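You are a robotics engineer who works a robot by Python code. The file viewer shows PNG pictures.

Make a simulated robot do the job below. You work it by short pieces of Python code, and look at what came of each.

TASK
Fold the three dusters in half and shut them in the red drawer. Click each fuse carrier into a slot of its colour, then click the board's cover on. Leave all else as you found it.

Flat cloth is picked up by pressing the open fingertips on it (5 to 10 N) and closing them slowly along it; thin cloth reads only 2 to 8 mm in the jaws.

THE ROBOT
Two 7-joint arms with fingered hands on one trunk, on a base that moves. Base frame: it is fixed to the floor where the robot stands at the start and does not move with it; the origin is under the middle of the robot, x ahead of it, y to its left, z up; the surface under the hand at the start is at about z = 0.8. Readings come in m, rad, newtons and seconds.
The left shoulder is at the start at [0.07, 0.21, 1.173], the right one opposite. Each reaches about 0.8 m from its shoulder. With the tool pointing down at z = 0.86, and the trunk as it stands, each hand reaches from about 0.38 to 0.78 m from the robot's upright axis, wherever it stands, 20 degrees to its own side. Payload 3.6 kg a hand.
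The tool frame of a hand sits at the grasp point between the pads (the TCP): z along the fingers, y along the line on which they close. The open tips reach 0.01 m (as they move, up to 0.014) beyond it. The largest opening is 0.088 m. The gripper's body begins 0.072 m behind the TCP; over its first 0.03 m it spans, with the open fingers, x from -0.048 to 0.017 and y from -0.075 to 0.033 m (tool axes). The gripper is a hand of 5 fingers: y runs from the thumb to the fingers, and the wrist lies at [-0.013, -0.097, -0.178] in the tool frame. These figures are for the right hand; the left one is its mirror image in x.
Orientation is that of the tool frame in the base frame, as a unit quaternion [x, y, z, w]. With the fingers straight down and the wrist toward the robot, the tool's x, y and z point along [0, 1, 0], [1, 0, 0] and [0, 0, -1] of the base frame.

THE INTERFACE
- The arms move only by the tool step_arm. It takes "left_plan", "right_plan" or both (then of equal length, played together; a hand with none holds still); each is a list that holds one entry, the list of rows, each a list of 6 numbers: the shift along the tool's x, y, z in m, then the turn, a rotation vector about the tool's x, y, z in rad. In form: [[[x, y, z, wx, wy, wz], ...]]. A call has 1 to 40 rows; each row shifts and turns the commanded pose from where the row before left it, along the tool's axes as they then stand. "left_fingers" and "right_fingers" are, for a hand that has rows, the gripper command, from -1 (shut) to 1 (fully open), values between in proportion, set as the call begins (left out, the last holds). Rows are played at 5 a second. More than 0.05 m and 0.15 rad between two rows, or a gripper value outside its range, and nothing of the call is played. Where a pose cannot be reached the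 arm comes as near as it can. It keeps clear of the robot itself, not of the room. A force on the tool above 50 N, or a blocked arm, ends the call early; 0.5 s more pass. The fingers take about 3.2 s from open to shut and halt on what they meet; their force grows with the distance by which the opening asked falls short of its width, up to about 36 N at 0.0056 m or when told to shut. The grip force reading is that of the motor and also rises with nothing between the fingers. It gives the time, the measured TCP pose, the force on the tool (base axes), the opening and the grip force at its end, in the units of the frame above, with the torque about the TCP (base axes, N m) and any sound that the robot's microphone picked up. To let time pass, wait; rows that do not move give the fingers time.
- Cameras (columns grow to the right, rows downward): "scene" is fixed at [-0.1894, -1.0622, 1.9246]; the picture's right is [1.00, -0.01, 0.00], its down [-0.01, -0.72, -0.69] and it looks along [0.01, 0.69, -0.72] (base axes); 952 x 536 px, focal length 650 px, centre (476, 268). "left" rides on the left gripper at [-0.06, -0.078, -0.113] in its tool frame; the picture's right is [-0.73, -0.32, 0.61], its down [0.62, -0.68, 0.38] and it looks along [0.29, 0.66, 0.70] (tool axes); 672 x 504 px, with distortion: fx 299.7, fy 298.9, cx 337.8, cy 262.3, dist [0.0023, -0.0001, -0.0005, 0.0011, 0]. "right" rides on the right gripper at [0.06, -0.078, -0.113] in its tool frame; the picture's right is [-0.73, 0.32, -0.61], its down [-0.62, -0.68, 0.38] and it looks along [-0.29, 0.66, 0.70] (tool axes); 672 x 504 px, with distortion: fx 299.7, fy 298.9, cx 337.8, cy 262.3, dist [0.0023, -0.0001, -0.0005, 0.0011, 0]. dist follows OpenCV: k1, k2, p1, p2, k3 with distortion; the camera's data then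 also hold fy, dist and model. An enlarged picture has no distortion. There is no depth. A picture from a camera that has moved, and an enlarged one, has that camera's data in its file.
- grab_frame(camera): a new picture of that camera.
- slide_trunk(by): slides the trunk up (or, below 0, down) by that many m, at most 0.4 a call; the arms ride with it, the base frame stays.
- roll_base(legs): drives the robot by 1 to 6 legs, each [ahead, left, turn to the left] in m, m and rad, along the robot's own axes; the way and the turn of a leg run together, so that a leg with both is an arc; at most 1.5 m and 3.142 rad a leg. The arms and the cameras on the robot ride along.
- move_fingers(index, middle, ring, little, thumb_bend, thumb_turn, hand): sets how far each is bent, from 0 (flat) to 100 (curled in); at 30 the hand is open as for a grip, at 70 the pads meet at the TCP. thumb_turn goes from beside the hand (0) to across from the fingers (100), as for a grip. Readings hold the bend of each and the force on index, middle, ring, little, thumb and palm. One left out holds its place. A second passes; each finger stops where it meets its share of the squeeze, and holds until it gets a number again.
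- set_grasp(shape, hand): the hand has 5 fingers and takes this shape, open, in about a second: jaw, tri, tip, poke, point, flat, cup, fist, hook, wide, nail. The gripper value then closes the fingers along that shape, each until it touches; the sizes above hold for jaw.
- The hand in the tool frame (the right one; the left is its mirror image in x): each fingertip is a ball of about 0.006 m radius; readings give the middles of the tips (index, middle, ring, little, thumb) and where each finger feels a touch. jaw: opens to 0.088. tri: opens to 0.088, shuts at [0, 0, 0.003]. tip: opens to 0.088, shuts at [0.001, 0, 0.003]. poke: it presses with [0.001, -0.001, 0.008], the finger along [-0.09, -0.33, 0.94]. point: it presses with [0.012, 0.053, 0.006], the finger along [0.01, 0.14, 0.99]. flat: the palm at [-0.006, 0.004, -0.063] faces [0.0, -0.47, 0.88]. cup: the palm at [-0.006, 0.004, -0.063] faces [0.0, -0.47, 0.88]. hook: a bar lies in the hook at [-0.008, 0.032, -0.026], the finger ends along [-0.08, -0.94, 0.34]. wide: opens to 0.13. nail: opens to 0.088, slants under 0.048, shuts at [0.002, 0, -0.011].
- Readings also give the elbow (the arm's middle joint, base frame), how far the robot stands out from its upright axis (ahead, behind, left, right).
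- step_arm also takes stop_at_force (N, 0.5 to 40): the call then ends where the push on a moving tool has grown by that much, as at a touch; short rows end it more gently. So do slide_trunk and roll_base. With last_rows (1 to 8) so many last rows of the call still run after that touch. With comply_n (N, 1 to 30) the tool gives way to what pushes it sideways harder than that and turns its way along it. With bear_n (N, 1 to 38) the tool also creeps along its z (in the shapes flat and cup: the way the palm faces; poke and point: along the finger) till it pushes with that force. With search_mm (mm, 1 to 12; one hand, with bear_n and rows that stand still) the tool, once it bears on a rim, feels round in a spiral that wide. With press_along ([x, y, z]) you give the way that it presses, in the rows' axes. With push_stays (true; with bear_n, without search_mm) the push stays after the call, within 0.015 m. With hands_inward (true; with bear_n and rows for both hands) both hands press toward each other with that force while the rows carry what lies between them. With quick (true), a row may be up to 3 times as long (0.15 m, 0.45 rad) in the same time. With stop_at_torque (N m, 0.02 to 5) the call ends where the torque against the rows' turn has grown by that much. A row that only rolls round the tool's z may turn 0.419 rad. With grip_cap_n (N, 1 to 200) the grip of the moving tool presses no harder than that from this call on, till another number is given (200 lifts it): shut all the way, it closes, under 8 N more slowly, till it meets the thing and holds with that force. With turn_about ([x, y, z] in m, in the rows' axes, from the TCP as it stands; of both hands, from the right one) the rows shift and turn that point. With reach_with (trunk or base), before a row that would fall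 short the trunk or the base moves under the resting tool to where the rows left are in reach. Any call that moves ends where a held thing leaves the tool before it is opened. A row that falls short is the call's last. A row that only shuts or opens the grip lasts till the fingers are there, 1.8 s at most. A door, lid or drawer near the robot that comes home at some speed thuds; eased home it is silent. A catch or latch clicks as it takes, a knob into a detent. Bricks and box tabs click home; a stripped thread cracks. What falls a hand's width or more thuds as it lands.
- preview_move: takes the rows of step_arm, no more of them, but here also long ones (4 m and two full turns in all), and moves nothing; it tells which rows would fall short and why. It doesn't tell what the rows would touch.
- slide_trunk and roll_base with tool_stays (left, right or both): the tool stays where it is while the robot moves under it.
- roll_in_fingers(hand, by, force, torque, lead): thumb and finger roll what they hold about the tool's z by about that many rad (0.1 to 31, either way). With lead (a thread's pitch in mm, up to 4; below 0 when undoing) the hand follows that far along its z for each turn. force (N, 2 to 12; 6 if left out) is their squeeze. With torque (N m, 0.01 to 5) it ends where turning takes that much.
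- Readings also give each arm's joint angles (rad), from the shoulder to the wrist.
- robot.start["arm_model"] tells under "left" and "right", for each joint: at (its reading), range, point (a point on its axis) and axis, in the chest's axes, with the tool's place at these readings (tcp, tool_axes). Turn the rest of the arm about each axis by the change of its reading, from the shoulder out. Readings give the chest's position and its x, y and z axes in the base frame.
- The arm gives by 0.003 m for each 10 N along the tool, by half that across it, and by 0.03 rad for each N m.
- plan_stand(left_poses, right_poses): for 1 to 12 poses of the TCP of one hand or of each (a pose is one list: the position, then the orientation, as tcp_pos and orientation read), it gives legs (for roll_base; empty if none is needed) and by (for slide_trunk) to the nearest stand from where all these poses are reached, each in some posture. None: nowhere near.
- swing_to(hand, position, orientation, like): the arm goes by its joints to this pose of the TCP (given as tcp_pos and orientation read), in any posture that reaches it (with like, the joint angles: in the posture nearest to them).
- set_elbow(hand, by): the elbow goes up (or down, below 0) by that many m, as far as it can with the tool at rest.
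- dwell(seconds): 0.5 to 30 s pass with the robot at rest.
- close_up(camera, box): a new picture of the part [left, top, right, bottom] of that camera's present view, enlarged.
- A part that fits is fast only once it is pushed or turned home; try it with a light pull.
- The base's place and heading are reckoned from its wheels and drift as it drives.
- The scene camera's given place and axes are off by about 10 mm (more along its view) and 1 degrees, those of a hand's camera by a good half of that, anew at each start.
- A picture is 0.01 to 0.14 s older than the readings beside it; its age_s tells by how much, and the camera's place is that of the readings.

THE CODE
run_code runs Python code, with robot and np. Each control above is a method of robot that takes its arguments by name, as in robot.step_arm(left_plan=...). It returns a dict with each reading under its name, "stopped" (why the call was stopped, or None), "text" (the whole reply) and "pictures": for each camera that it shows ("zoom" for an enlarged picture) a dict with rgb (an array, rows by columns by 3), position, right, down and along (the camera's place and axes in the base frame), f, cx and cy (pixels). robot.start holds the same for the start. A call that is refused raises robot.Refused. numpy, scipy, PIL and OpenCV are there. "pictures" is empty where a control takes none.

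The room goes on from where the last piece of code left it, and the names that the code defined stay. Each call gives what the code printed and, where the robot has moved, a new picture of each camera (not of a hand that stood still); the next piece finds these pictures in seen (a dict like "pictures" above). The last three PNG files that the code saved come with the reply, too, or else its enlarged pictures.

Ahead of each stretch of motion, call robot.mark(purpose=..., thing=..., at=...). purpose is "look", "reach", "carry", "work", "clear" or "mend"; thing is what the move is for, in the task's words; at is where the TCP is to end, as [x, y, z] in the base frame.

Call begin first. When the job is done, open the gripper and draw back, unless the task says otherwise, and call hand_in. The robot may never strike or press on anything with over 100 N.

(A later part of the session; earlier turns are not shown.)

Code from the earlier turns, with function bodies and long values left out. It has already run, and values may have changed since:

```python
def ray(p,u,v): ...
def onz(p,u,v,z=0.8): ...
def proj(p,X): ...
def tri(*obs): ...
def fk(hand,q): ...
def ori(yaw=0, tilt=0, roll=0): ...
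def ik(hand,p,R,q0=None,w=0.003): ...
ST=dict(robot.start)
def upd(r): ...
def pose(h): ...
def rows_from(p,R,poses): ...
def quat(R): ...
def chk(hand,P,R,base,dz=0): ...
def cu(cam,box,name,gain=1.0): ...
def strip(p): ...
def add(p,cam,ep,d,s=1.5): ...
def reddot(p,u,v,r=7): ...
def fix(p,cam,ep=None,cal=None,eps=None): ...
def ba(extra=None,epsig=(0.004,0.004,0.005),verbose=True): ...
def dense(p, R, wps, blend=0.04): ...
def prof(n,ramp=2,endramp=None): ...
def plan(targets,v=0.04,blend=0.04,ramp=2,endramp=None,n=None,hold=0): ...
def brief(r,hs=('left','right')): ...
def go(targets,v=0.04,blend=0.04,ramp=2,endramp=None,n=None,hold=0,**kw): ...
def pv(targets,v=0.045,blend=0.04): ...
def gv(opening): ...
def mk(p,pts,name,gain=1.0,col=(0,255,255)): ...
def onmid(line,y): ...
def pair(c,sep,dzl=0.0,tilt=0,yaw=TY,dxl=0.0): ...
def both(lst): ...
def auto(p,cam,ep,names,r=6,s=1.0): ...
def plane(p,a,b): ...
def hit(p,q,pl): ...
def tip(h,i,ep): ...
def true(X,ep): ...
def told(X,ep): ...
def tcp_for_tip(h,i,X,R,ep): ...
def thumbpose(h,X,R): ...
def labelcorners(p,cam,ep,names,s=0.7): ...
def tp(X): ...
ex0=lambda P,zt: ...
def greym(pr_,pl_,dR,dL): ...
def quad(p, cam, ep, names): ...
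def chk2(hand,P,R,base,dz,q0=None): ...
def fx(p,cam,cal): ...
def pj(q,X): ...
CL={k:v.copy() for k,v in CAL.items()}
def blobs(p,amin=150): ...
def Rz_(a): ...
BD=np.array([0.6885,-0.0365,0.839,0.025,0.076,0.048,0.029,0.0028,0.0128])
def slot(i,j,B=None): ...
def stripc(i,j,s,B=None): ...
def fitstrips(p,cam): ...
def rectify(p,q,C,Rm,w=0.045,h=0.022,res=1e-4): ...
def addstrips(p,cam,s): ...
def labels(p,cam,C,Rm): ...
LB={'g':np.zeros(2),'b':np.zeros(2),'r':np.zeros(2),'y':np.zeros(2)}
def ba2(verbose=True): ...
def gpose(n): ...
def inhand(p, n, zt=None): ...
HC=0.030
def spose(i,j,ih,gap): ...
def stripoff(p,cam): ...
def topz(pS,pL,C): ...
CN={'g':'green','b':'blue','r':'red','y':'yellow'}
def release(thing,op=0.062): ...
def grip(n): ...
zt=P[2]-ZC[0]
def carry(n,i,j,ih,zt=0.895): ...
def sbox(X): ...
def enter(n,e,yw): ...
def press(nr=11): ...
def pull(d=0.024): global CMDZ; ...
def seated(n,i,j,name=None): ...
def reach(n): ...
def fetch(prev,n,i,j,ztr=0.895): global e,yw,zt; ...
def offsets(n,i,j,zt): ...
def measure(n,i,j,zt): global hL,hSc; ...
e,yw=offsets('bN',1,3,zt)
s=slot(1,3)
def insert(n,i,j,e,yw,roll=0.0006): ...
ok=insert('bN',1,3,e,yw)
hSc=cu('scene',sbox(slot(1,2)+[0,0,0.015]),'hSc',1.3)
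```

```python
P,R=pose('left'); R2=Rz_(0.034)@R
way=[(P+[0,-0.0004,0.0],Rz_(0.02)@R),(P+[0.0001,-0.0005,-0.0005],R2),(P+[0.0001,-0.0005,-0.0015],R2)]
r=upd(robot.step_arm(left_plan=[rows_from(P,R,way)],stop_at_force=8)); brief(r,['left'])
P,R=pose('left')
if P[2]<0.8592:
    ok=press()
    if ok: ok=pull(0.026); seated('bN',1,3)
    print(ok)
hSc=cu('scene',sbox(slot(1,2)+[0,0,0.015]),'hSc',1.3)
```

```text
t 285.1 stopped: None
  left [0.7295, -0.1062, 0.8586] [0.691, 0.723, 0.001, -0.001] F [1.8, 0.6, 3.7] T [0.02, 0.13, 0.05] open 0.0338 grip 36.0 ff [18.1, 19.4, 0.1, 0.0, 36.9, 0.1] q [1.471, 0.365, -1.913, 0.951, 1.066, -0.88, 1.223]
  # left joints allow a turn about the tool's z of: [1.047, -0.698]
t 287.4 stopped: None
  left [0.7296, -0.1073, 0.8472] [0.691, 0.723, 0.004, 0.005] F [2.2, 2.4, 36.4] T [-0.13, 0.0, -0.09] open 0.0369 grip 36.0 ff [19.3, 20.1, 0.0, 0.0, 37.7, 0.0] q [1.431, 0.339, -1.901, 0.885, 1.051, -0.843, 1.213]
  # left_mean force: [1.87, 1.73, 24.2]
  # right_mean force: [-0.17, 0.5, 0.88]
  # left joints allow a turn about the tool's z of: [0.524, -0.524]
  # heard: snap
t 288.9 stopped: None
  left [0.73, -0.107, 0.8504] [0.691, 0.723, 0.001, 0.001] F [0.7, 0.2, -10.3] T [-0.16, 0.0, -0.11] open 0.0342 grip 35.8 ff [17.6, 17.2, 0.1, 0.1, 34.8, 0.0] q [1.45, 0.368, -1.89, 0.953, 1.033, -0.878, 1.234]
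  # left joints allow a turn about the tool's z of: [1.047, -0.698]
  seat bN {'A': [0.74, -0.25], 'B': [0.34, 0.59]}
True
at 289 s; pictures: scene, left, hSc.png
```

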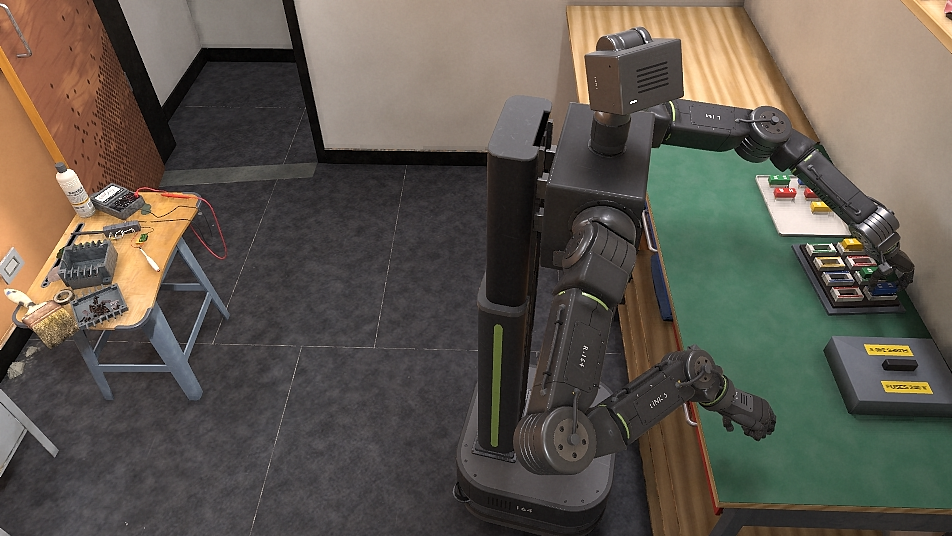

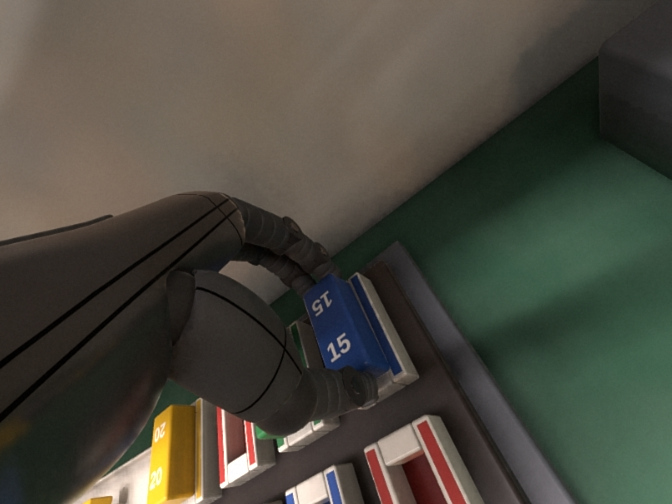

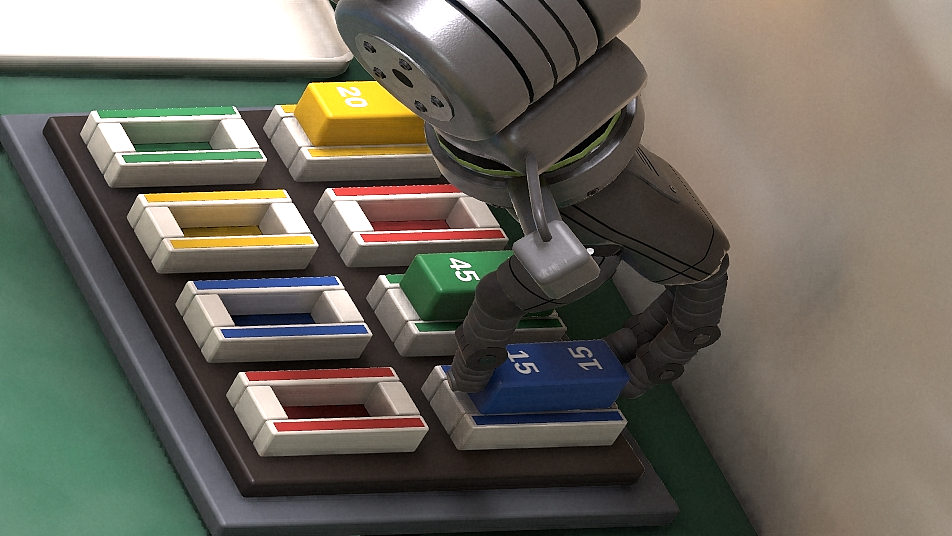

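```python
print(fetch('bN','yF1',0,1))
```

```text
t 291.8 stopped: None
  left [0.7294, -0.107, 0.8506] [0.691, 0.723, 0.001, 0.0] F [0.5, 0.4, -0.4] T [-0.08, 0.05, -0.03] open 0.0631 grip 0.1 ff [0.1, 0.1, 0.0, 0.0, 0.0, 0.1] q [1.445, 0.363, -1.887, 0.941, 1.038, -0.876, 1.225]
  # left_mean force: [1.6, 0.52, -0.97]
  # right_mean force: [-0.17, 0.1, 1.47]
  # left joints allow a turn about the tool's z of: [0.698, -0.698]
t 295.5 stopped: None
  left [0.7193, 0.1981, 0.8283] [0.724, 0.69, -0.001, -0.001] F [0.6, 0.9, -0.4] T [-0.14, 0.04, -0.05] open 0.065 grip 0.0 ff [0.1, 0.0, 0.1, 0.0, 0.1, 0.0] q [1.391, 0.995, -1.894, 1.058, 1.4, -0.506, 0.497]
  # left joints allow a turn about the tool's z of: [0.0, -1.396]
  grasp error [ 0.4698  0.7039 -2.2428]
t 297.2 stopped: None
  left [0.7186, 0.1975, 0.8305] [0.725, 0.688, 0.001, -0.001] F [1.1, 0.5, -0.2] T [-0.07, 0.13, -0.06] open 0.0353 grip 36.0 ff [18.5, 18.1, 0.0, 0.0, 36.4, 0.0] q [1.396, 1.002, -1.894, 1.073, 1.386, -0.506, 0.504]
  # left_mean force: [0.99, 0.56, -0.17]
  # right_mean force: [-0.51, -0.15, 1.08]
  # left joints allow a turn about the tool's z of: [0.0, -1.396]
[[-0.0087, 0.0279, 0.0041], [0.0066, 0.0293, 0.0028], [0.0198, -0.0058, -0.0511], [0.03, -0.0061, -0.0576], [0.0, -0.0283, 0.0033]] [[-0.0094, 0.0258, 0.003], [0.0069, 0.0253, 0.003], None, None, [0.0002, -0.0259, 0.003]]
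in hand [-0.0001 -0.0001 -0.0045] yaw -0.0033 len ratio 1.0074
t 299.9 stopped: None
  left [0.6521, -0.0132, 0.8674] [0.698, 0.716, 0.0, 0.001] F [0.4, 0.2, -0.4] T [-0.05, 0.07, 0.02] open 0.0353 grip 36.4 ff [19.2, 17.2, 0.1, 0.0, 36.3, 0.0] q [1.518, 0.819, -1.899, 1.6, 0.827, -0.99, 1.415]
  # left joints allow a turn about the tool's z of: [0.698, -1.396]
in hand [-0.0007 -0.0004 -0.0045] yaw 0.015 len ratio 1.0095
  strip (0, 1, -1) [ 0.   -0.18]
  strip (0, 2, 1) [ 0.02 -0.23]
offsets mm [[-0.1916 -1.2556]
 [-0.4906 -1.3797]] yaw [0.0181 0.0202] gap 5.094585480220154
True
at 300 s; pictures: scene, left, hL.png, hSc.png
```

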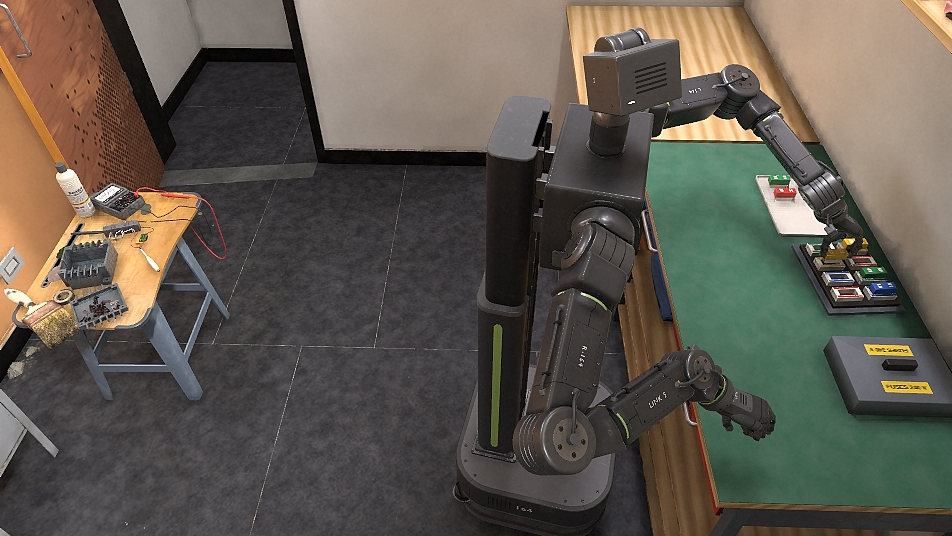

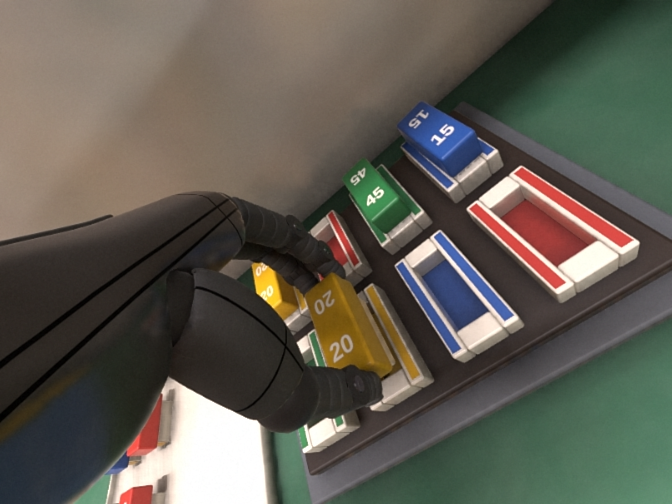

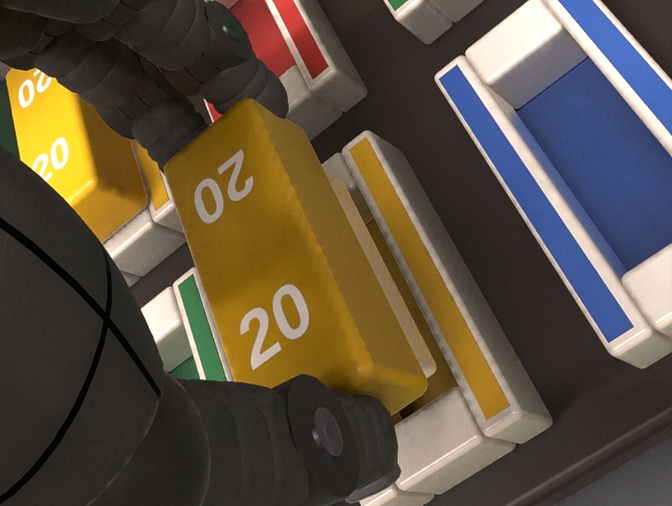

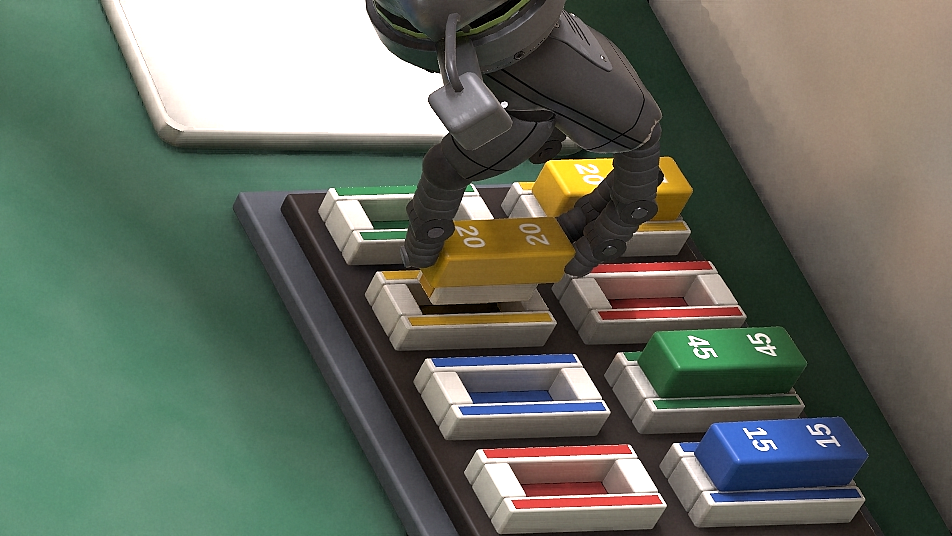

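```python
def baseoff(i,j,e,a,b):
    q=fx(hL,'left',CL); s=slot(i,j); X=np.array([Rz_(-BD[3])@(onz(q,*u,s[2]+e[2]+0.0005)-s) for u in (a,b)])
    o=X.mean(0)[:2]-[0,-0.0078]; print('base offset mm',o*1000,'top',e[:2]*1000); return o
o=baseoff(0,1,e,(434,371),(340,183))
eb=np.r_[e[0],0.35*e[1]+0.65*(o[1]+0.0002),e[2]]
def insert(n,i,j,e,yw,d):
    if not enter(n,e,yw): return False
    if not press(): 
        print('no snap'); return False
    ok=pull(d); seated(n,i,j); return ok
ok=insert('yF1',0,1,eb,yw*0.5,0.021); print(ok)
hSc=cu('scene',sbox(slot(0,1)+[0.03,0,0.015]),'hSc',1.3)
```

```text
base offset mm [-0.0755 -0.739 ] top [-0.3411 -1.3176]
t 301.0 stopped: None
  left [0.6523, -0.0118, 0.8595] [0.698, 0.716, 0.001, 0.002] F [0.7, 0.2, 2.6] T [-0.06, 0.12, -0.02] open 0.0353 grip 36.0 ff [19.0, 17.1, 0.0, 0.0, 36.4, 0.0] q [1.499, 0.815, -1.899, 1.587, 0.813, -0.976, 1.421]
  # left joints allow a turn about the tool's z of: [0.698, -1.396]
  short of depth by 1.3945854802202007
t 303.4 stopped: None
  left [0.6526, -0.0131, 0.8472] [0.697, 0.717, 0.003, 0.008] F [0.7, 5.0, 36.2] T [-0.1, 0.03, 0.08] open 0.0357 grip 36.1 ff [18.4, 20.1, 0.0, 0.0, 38.1, 0.1] q [1.456, 0.794, -1.89, 1.546, 0.777, -0.948, 1.44]
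  # left_mean force: [0.26, 2.94, 23.93]
  # right_mean force: [0.11, 0.31, 1.16]
  # left joints allow a turn about the tool's z of: [0.524, -1.396]
  # heard: snap
t 304.5 stopped: None
  left [0.6531, -0.0126, 0.8494] [0.698, 0.716, 0.001, 0.002] F [-1.0, 1.6, 0.7] T [-0.15, -0.16, -0.01] open 0.0353 grip 36.6 ff [17.7, 17.7, 0.0, 0.0, 36.2, 0.1] q [1.464, 0.808, -1.88, 1.569, 0.787, -0.969, 1.426]
  # left joints allow a turn about the tool's z of: [0.698, -1.396]
  seat yF1 {'A': [0.14, -0.02], 'B': [0.11, -0.07]}
False
at 305 s; pictures: scene, left, hSc.png
```

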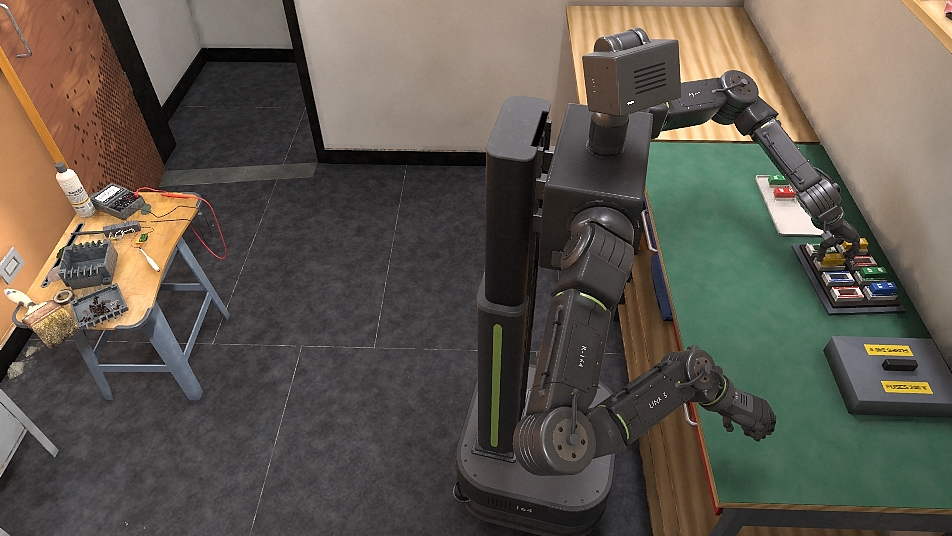

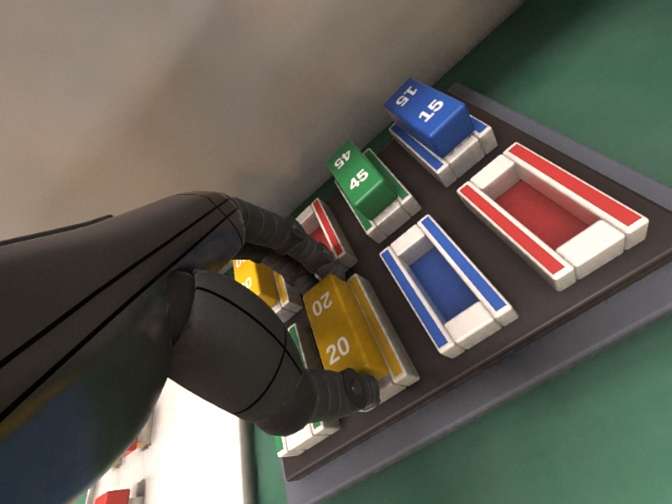

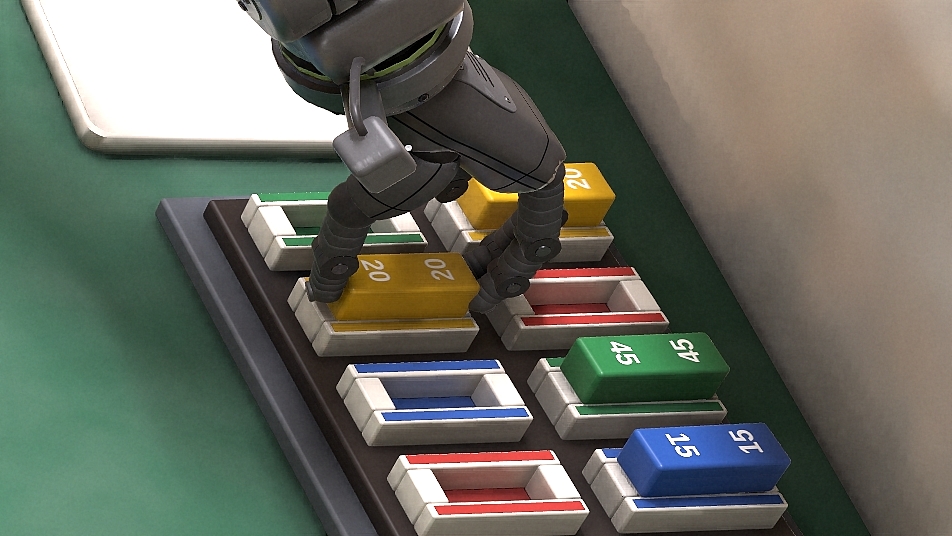

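```python
def pullmore(d):
    global CMDZ
    r=upd(robot.step_arm(left_plan=[[[0,0,-d,0,0,0]]])); brief(r,['left'])
    P,R=pose('left'); F=ST['left_contact_force'][2]; CMDZ=P[2]-F/1750
    return F<-1.5 and P[2]<0.853
if pullmore(0.003): print(fetch('yF1','rN',1,1))
```

```text
t 305.0 stopped: None
  left [0.6531, -0.0125, 0.8498] [0.698, 0.716, 0.001, 0.002] F [-0.6, 1.3, -4.6] T [-0.16, -0.19, -0.03] open 0.035 grip 36.2 ff [17.5, 17.5, 0.0, 0.0, 35.6, 0.1] q [1.464, 0.81, -1.878, 1.574, 0.785, -0.972, 1.426]
  # left joints allow a turn about the tool's z of: [0.698, -1.396]
t 306.6 stopped: None
  left [0.6528, -0.0123, 0.8518] [0.698, 0.716, 0.0, 0.001] F [0.6, 0.2, -0.5] T [-0.07, 0.05, -0.02] open 0.0635 grip 0.1 ff [0.1, 0.1, 0.1, 0.0, 0.1, 0.1] q [1.468, 0.812, -1.876, 1.574, 0.794, -0.974, 1.419]
  # left_mean force: [0.44, 0.69, -2.17]
  # right_mean force: [-0.32, -0.08, 0.75]
  # left joints allow a turn about the tool's z of: [0.698, -1.396]
t 309.3 stopped: None
  left [0.6426, 0.2558, 0.8295] [0.723, 0.691, -0.001, 0.0] F [1.3, 0.8, 0.2] T [-0.12, 0.19, -0.06] open 0.0654 grip 0.1 ff [0.0, 0.1, 0.0, 0.1, 0.0, 0.0] q [1.477, 1.306, -1.997, 1.408, 1.218, -0.468, 0.627]
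  # left joints allow a turn about the tool's z of: [0.0, -2.094]
  grasp error [ 0.9323  0.4198 -1.0428]
t 311.1 stopped: None
  left [0.6416, 0.2552, 0.8306] [0.723, 0.691, -0.001, -0.001] F [0.9, 0.7, -0.3] T [-0.1, 0.11, -0.04] open 0.0361 grip 36.1 ff [17.8, 17.7, 0.0, 0.1, 35.7, 0.0] q [1.478, 1.309, -1.995, 1.417, 1.21, -0.473, 0.635]
  # left_mean force: [0.79, 0.68, -0.27]
  # right_mean force: [-0.19, -0.22, 0.68]
  # left joints allow a turn about the tool's z of: [0.0, -1.92]
[[-0.0066, 0.0289, 0.0026], [0.0093, 0.028, 0.003], [0.0218, -0.0063, -0.0505], [0.03, -0.0057, -0.0563], [-0.0006, -0.0285, 0.0032]] [[-0.0071, 0.0259, 0.0031], [0.0087, 0.0256, 0.0031], None, None, [-0.0001, -0.0259, 0.0027]]
in hand [-0.0004 -0.0001 -0.0044] yaw 0.0371 len ratio 1.0151
t 314.6 stopped: None
  left [0.7287, -0.0107, 0.8669] [0.701, 0.713, 0.003, 0.002] F [0.8, 0.0, -0.3] T [-0.02, 0.1, 0.01] open 0.0338 grip 36.4 ff [17.7, 18.7, 0.0, 0.0, 36.2, 0.0] q [1.475, 0.653, -1.859, 1.171, 1.007, -0.836, 1.136]
  # left joints allow a turn about the tool's z of: [0.524, -1.047]
in hand [ 0.0003 -0.0001 -0.0044] yaw 0.0135 len ratio 1.0147
  strip (1, 1, -1) [0.06 0.13]
offsets mm [[0.5731 0.1985]
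 [0.2863 0.1617]] yaw [0.0082 0.0183] gap 4.493523902918489
True
at 315 s; pictures: scene, left, hL.png, hSc.png
```

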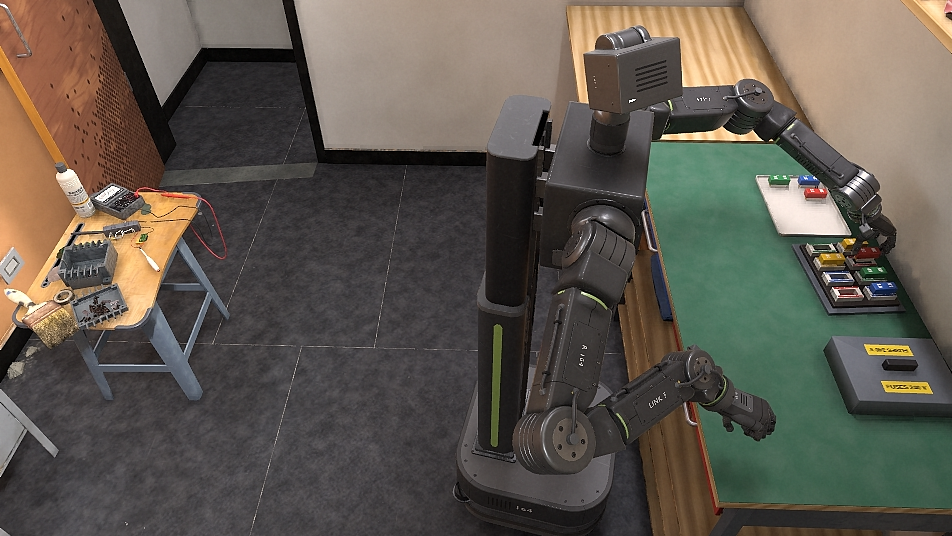

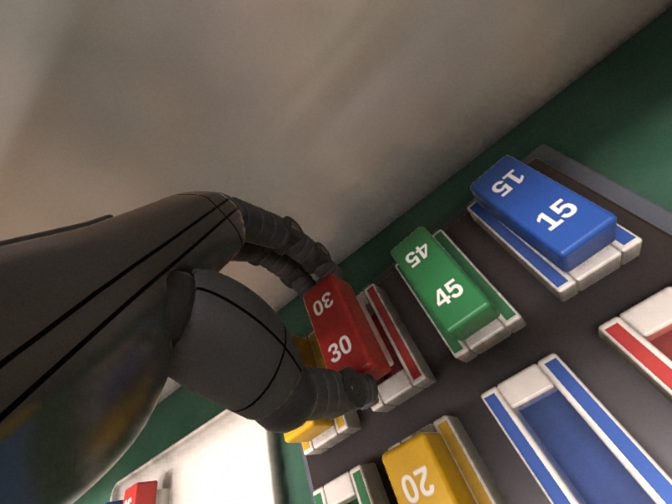

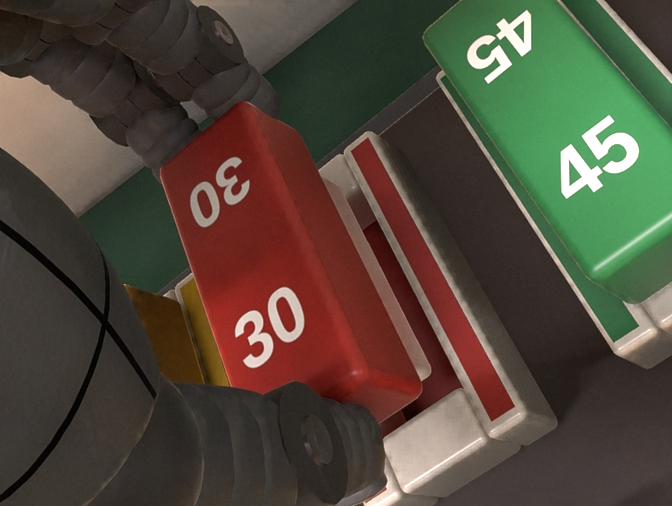

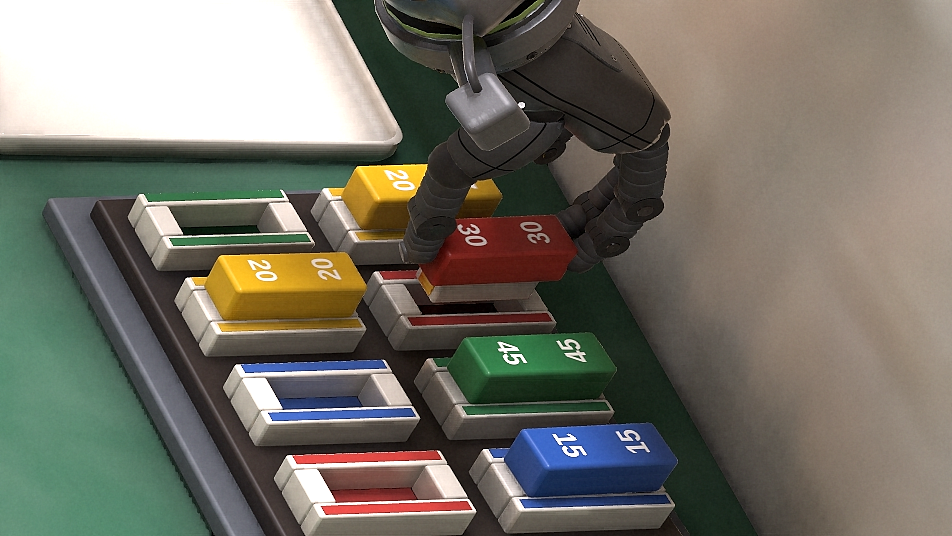

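```python
o=baseoff(1,1,e,(428,375),(333,184))
eb=np.r_[e[0],0.35*e[1]+0.65*(o[1]+0.0002),e[2]]
def insert(n,i,j,e,yw,d):
    if not enter(n,e,yw): return False
    if not press(): 
        print('no snap'); return False
    ok=pull(d)
    if not ok and pose('left')[0][2]<0.852: ok=pullmore((ST['left_contact_force'][2]+4.5)/1750)
    seated(n,i,j); return ok
def release(thing,op=0.060):
    P,R=pose('left'); robot.mark(purpose='clear',thing=thing,at=P.tolist())
    r=upd(robot.step_arm(left_plan=[[[0.0]*6]],left_fingers=gv(op))); brief(r,['left'])
ok=insert('rN',1,1,eb,yw*0.5,0.025); print(ok)
if ok: print(fetch('rN','rF',0,3))
```

```text
base offset mm [1.2123 1.4709] top [0.4297 0.1801]
t 315.8 stopped: None
  left [0.7278, -0.0112, 0.8592] [0.701, 0.713, 0.004, 0.002] F [1.6, 0.6, 1.7] T [-0.1, 0.04, -0.05] open 0.0338 grip 35.9 ff [17.9, 19.0, 0.0, 0.1, 35.9, 0.1] q [1.457, 0.646, -1.857, 1.161, 0.995, -0.826, 1.145]
  # left joints allow a turn about the tool's z of: [0.524, -1.047]
  short of depth by 0.9935239029184029
t 318.2 stopped: None
  left [0.7287, -0.0118, 0.8468] [0.702, 0.713, 0.004, 0.007] F [3.6, 3.4, 36.0] T [-0.04, 0.12, 0.08] open 0.0357 grip 36.3 ff [18.5, 21.6, 0.1, 0.0, 37.2, 0.0] q [1.415, 0.618, -1.845, 1.094, 0.988, -0.787, 1.131]
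  # left_mean force: [2.91, 1.7, 23.54]
  # right_mean force: [0.38, 0.13, 1.29]
  # left joints allow a turn about the tool's z of: [0.349, -1.047]
  # heard: snap
t 319.3 stopped: None
  left [0.729, -0.0111, 0.8493] [0.703, 0.711, 0.001, 0.002] F [2.0, -0.3, -4.8] T [-0.12, -0.11, -0.01] open 0.0357 grip 36.5 ff [17.7, 18.4, 0.1, 0.0, 34.3, 0.0] q [1.428, 0.644, -1.833, 1.143, 0.979, -0.813, 1.134]
  # left joints allow a turn about the tool's z of: [0.524, -1.047]
  seat rN {'A': [0.08, 0.19], 'B': [0.14, -0.17]}
True
t 321.5 stopped: None
  left [0.7278, -0.0111, 0.8501] [0.703, 0.711, 0.001, 0.002] F [0.9, 0.2, -0.7] T [-0.08, 0.06, -0.03] open 0.0597 grip 0.1 ff [0.0, 0.1, 0.0, 0.1, 0.1, 0.1] q [1.426, 0.642, -1.831, 1.141, 0.983, -0.813, 1.131]
  # left_mean force: [1.57, -0.05, -1.94]
  # right_mean force: [-0.47, -0.14, 1.29]
  # left joints allow a turn about the tool's z of: [0.524, -1.047]
t 325.5 stopped: None
  left [0.7218, 0.2514, 0.8302] [0.726, 0.688, -0.001, -0.002] F [1.4, 0.3, -0.9] T [-0.08, 0.12, -0.05] open 0.0635 grip 0.0 ff [0.0, 0.1, 0.1, 0.0, 0.1, 0.1] q [1.307, 1.025, -1.765, 0.909, 1.63, -0.517, 0.141]
  # left joints allow a turn about the tool's z of: [0.0, 0.0]
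  grasp error [ 0.1823 -0.1746 -0.3428]
t 327.2 stopped: None
  left [0.7218, 0.2513, 0.8303] [0.726, 0.688, -0.001, -0.002] F [1.5, 0.5, -0.6] T [-0.11, 0.13, -0.05] open 0.0365 grip 35.8 ff [17.7, 17.5, 0.0, 0.0, 34.9, 0.0] q [1.307, 1.025, -1.763, 0.911, 1.63, -0.517, 0.141]
  # left_mean force: [1.38, 0.5, -0.76]
  # right_mean force: [-0.19, -0.23, 1.35]
  # left joints allow a turn about the tool's z of: [0.0, 0.0]
[[-0.007, 0.0293, 0.0029], [0.0085, 0.03, 0.0031], [0.0207, -0.0056, -0.0508], [0.0296, -0.0069, -0.0553], [0.0006, -0.0293, 0.0024]] [[-0.0061, 0.0265, 0.003], [0.0078, 0.0258, 0.0032], None, None, [0.0, -0.0262, 0.0027]]
in hand [ 0.0008  0.0005 -0.0047] yaw 0.0292 len ratio 1.0163
t 331.3 stopped: None
  left [0.6516, -0.1087, 0.8656] [0.702, 0.712, 0.0, 0.004] F [1.1, 0.3, 0.1] T [-0.05, 0.17, -0.02] open 0.0338 grip 36.0 ff [18.3, 17.7, 0.0, 0.1, 36.1, 0.0] q [1.449, 0.571, -1.808, 1.459, 0.81, -1.089, 1.468]
  # left joints allow a turn about the tool's z of: [0.873, -1.222]
in hand [ 0.0004  0.0002 -0.0047] yaw -0.0009 len ratio 1.015
  strip (0, 3, -1) [-0.11  0.42]
offsets mm [[-2.1594 -0.2418]
 [-2.3839 -0.1936]] yaw [-0.0091  0.0001] gap 3.4932091022559506
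True
at 331 s; pictures: scene, left, hL.png, hSc.png
```

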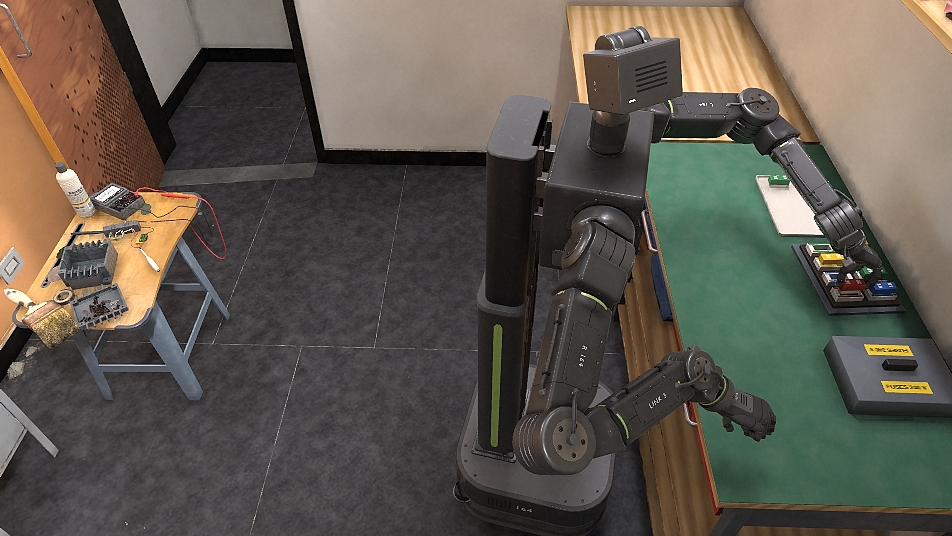

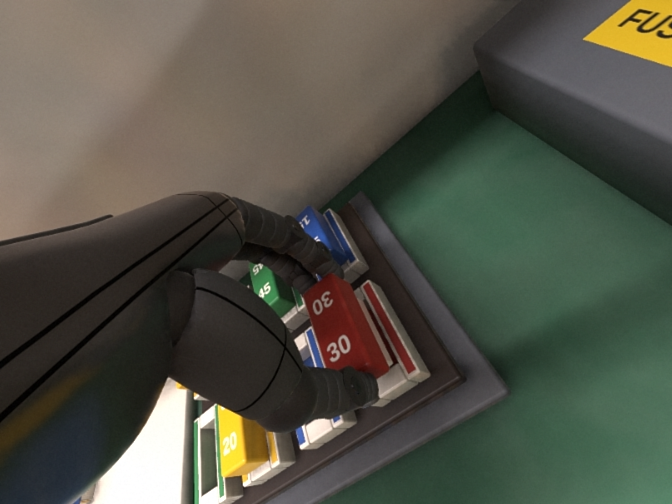

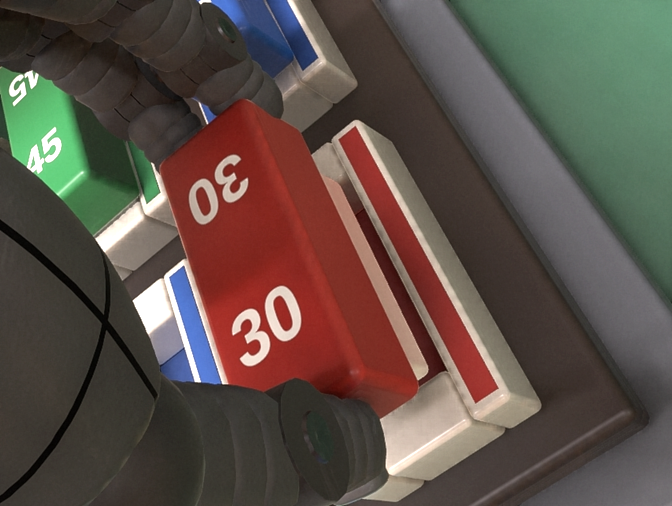

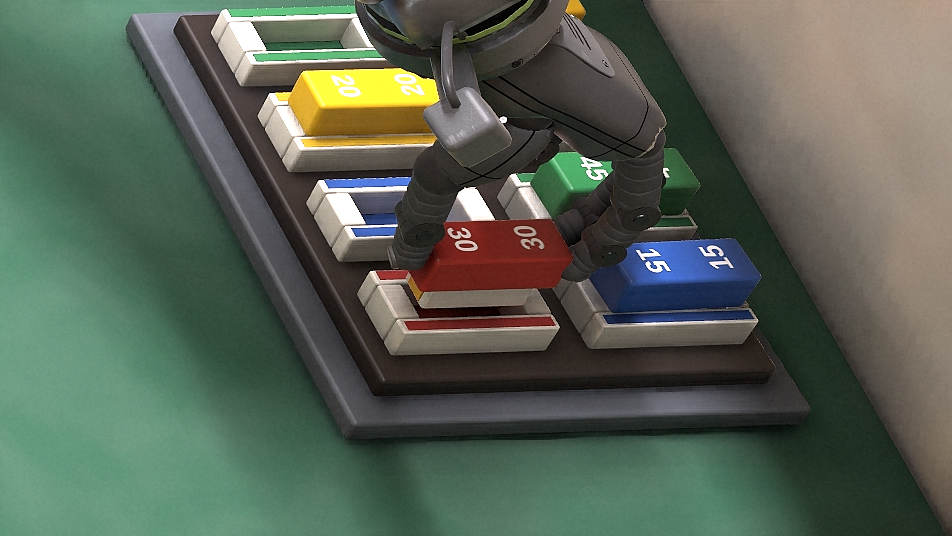

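```python
o=baseoff(0,3,e,(426,373),(333,181))
eb=np.r_[e[0]+0.0003,0.35*e[1]+0.65*(o[1]-0.0002),e[2]]
P0,R=pose('left'); robot.mark(purpose='work',thing='red fuse carrier',at=(P0-eb-[0,0,0.012]).tolist())
r=upd(robot.step_arm(left_plan=[rows_from(P0,R,[(P0-np.r_[eb[:2]*0.8,0.0012],R)])])); brief(r,['left'])
P,R=pose('left'); eb=eb+(P-P0); print(eb*1000)
ok=insert('rF',0,3,eb,yw*0.5,0.0235); print(ok)
hSc=cu('scene',sbox(slot(0,2)+[0.03,0,0.015]),'hSc',1.3)
```

```text
base offset mm [-1.7257  1.005 ] top [-2.2717 -0.2177]
t 331.9 stopped: None
  left [0.6534, -0.1094, 0.8647] [0.702, 0.712, 0.0, 0.004] F [1.1, 0.8, -0.2] T [-0.13, 0.15, -0.06] open 0.0338 grip 36.6 ff [18.3, 17.7, 0.1, 0.0, 36.1, 0.0] q [1.445, 0.564, -1.808, 1.447, 0.812, -1.086, 1.463]
  # left joints allow a turn about the tool's z of: [0.873, -1.222]
[-0.1717 -0.2529  2.5932]
t 333.0 stopped: None
  left [0.6535, -0.1085, 0.8597] [0.699, 0.715, 0.001, 0.003] F [1.6, 0.7, 1.6] T [-0.03, 0.1, -0.02] open 0.0342 grip 36.6 ff [18.7, 17.9, 0.0, 0.1, 35.8, 0.0] q [1.435, 0.56, -1.808, 1.436, 0.805, -1.084, 1.473]
  # left joints allow a turn about the tool's z of: [0.698, -1.222]
  short of depth by 1.7932091022558883
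t 335.5 stopped: None
  left [0.6546, -0.1087, 0.8466] [0.698, 0.716, 0.003, 0.009] F [1.7, 3.5, 36.6] T [-0.05, 0.13, 0.06] open 0.0361 grip 36.0 ff [19.2, 19.5, 0.1, 0.1, 37.8, 0.1] q [1.395, 0.541, -1.801, 1.388, 0.771, -1.051, 1.478]
  # left_mean force: [1.17, 2.49, 23.67]
  # right_mean force: [-0.12, -0.31, 1.02]
  # left joints allow a turn about the tool's z of: [0.698, -1.222]
  # heard: snap
t 336.5 stopped: None
  left [0.6547, -0.1085, 0.849] [0.698, 0.716, 0.001, 0.004] F [2.7, 2.4, -2.8] T [-0.08, -0.03, -0.01] open 0.0357 grip 36.5 ff [18.9, 17.2, 0.0, 0.0, 34.6, 0.0] q [1.403, 0.553, -1.789, 1.419, 0.777, -1.08, 1.473]
  # left joints allow a turn about the tool's z of: [0.698, -1.222]
  seat rF {'A': [0.16, 0.09], 'B': [0.23, 0.02]}
True
at 337 s; pictures: scene, left, hSc.png
```

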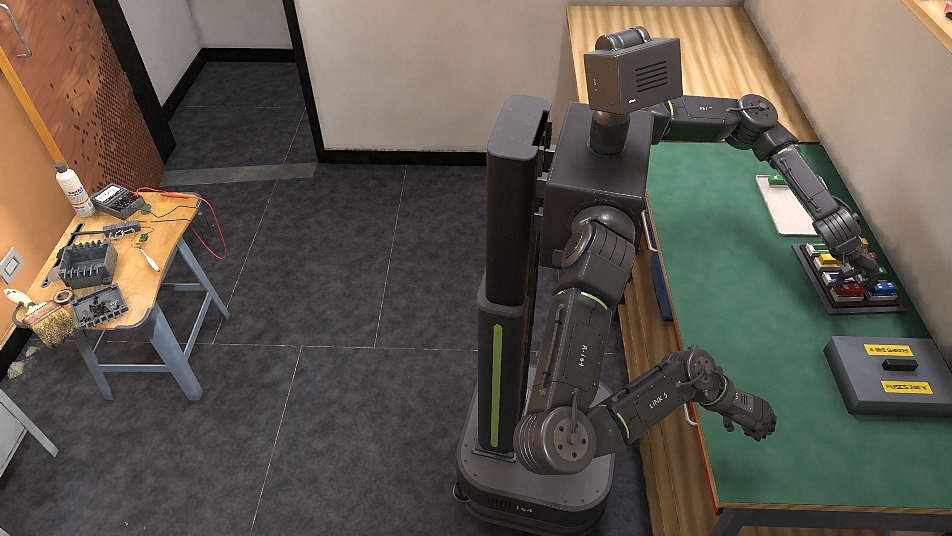

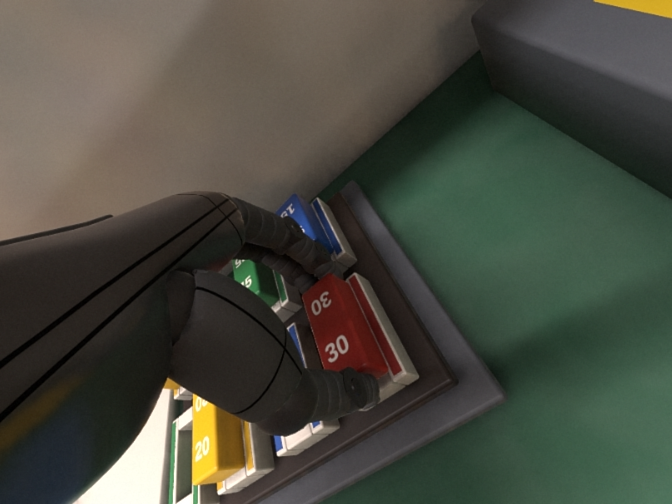

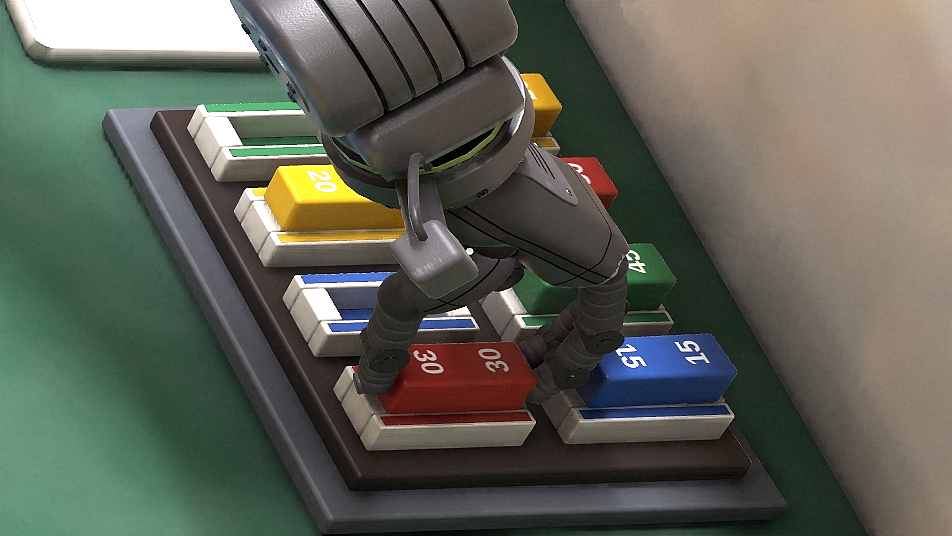

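```python
P,R=pose('left'); Pg,Rg=gpose('bF')
pv({'left':[(np.r_[P[:2],0.888],R),(np.r_[Pg[:2],0.878],Rg),(Pg,Rg)]})
def reach(n):
    P,R=pose('left'); Pg,Rg=gpose(n); robot.mark(purpose='reach',thing=CN[n[0]]+' fuse carrier',at=Pg.tolist())
    dz=np.array([0,0,(CMDZ-P[2])*0.7])
    r=go({'left':[(np.r_[P[:2],0.89]-dz,R),(np.r_[Pg[:2],0.878]-dz,Rg),(Pg-dz,Rg)]},v=0.042,blend=0.016,endramp=3)
    P,R=pose('left'); print('  grasp error',(P-Pg)*1000); return r['stopped'] is None and np.linalg.norm((P-Pg)[:2])<0.003 and abs((P-Pg)[2])<0.005 and np.linalg.norm(ST['left_contact_force'])<3
def release(thing,op=0.061):
    P,R=pose('left'); robot.mark(purpose='clear',thing=thing,at=P.tolist())
    r=upd(robot.step_arm(left_plan=[[[0.0]*6]],left_fingers=gv(op))); brief(r,['left'])
print(fetch('rF','gN1',0,0))
```

```text
every row is in reach
left fingertips at the last pose, as now bent (base frame): [[0.753, 0.296, 0.83], [0.755, 0.31, 0.83], [0.724, 0.326, 0.888], [0.723, 0.336, 0.892], [0.697, 0.306, 0.831]]
t 338.2 stopped: None
  left [0.6535, -0.1092, 0.8514] [0.699, 0.715, 0.001, 0.004] F [-0.8, -0.5, 0.6] T [-0.08, -0.07, -0.07] open 0.0619 grip 0.0 ff [0.0, 2.1, 0.1, 0.0, 0.0, 0.0] q [1.405, 0.555, -1.789, 1.421, 0.78, -1.08, 1.47]
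  # left_mean force: [1.1, 1.01, -1.27]
  # right_mean force: [-0.08, -0.28, 1.14]
  # left joints allow a turn about the tool's z of: [0.698, -1.222]
t 342.5 stopped: None
  left [0.6462, 0.3095, 0.8314] [0.726, 0.688, 0.0, -0.004] F [1.1, 0.1, 0.0] T [-0.02, 0.15, -0.03] open 0.0612 grip 0.1 ff [0.1, 0.1, 0.1, 0.0, 0.0, 0.0] q [1.384, 1.323, -1.902, 1.241, 1.553, -0.44, 0.213]
  # left joints allow a turn about the tool's z of: [0.0, 0.0]
  grasp error [1.8092 0.2232 0.8572]
t 344.2 stopped: None
  left [0.6442, 0.3095, 0.8316] [0.723, 0.691, -0.001, 0.001] F [0.7, 0.6, 0.0] T [-0.06, 0.12, -0.05] open 0.0357 grip 36.1 ff [18.5, 17.1, 0.0, 0.0, 35.6, 0.1] q [1.384, 1.333, -1.902, 1.255, 1.539, -0.429, 0.236]
  # left_mean force: [0.78, 0.4, -0.26]
  # right_mean force: [-0.32, -0.47, 1.45]
  # left joints allow a turn about the tool's z of: [0.0, 0.0]
[[-0.0063, 0.0287, 0.0025], [0.008, 0.0292, 0.0028], [0.0196, -0.0063, -0.0523], [0.0302, -0.0059, -0.0571], [-0.0003, -0.0291, 0.0028]] [[-0.0055, 0.0264, 0.0031], [0.008, 0.0258, 0.0035], None, None, [-0.0007, -0.0261, 0.0029]]
in hand [ 0.0009 -0.0003 -0.0034] yaw 0.0228 len ratio 1.005
t 347.7 stopped: None
  left [0.6501, 0.0342, 0.8672] [0.702, 0.713, -0.002, 0.001] F [1.2, 0.6, -0.4] T [-0.1, 0.15, -0.03] open 0.0334 grip 35.8 ff [18.5, 17.2, 0.1, 0.0, 35.8, 0.0] q [1.438, 0.951, -1.806, 1.632, 0.805, -0.949, 1.306]
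  # left joints allow a turn about the tool's z of: [0.524, -1.571]
in hand [ 0.0009 -0.0004 -0.0034] yaw -0.0042 len ratio 1.0034
offsets mm [[-1.1378 -0.5579]
 [-1.7193 -1.1378]] yaw [-0.011  -0.0142] gap 3.791014485787919
True
at 348 s; pictures: scene, left, hL.png, hSc.png
```

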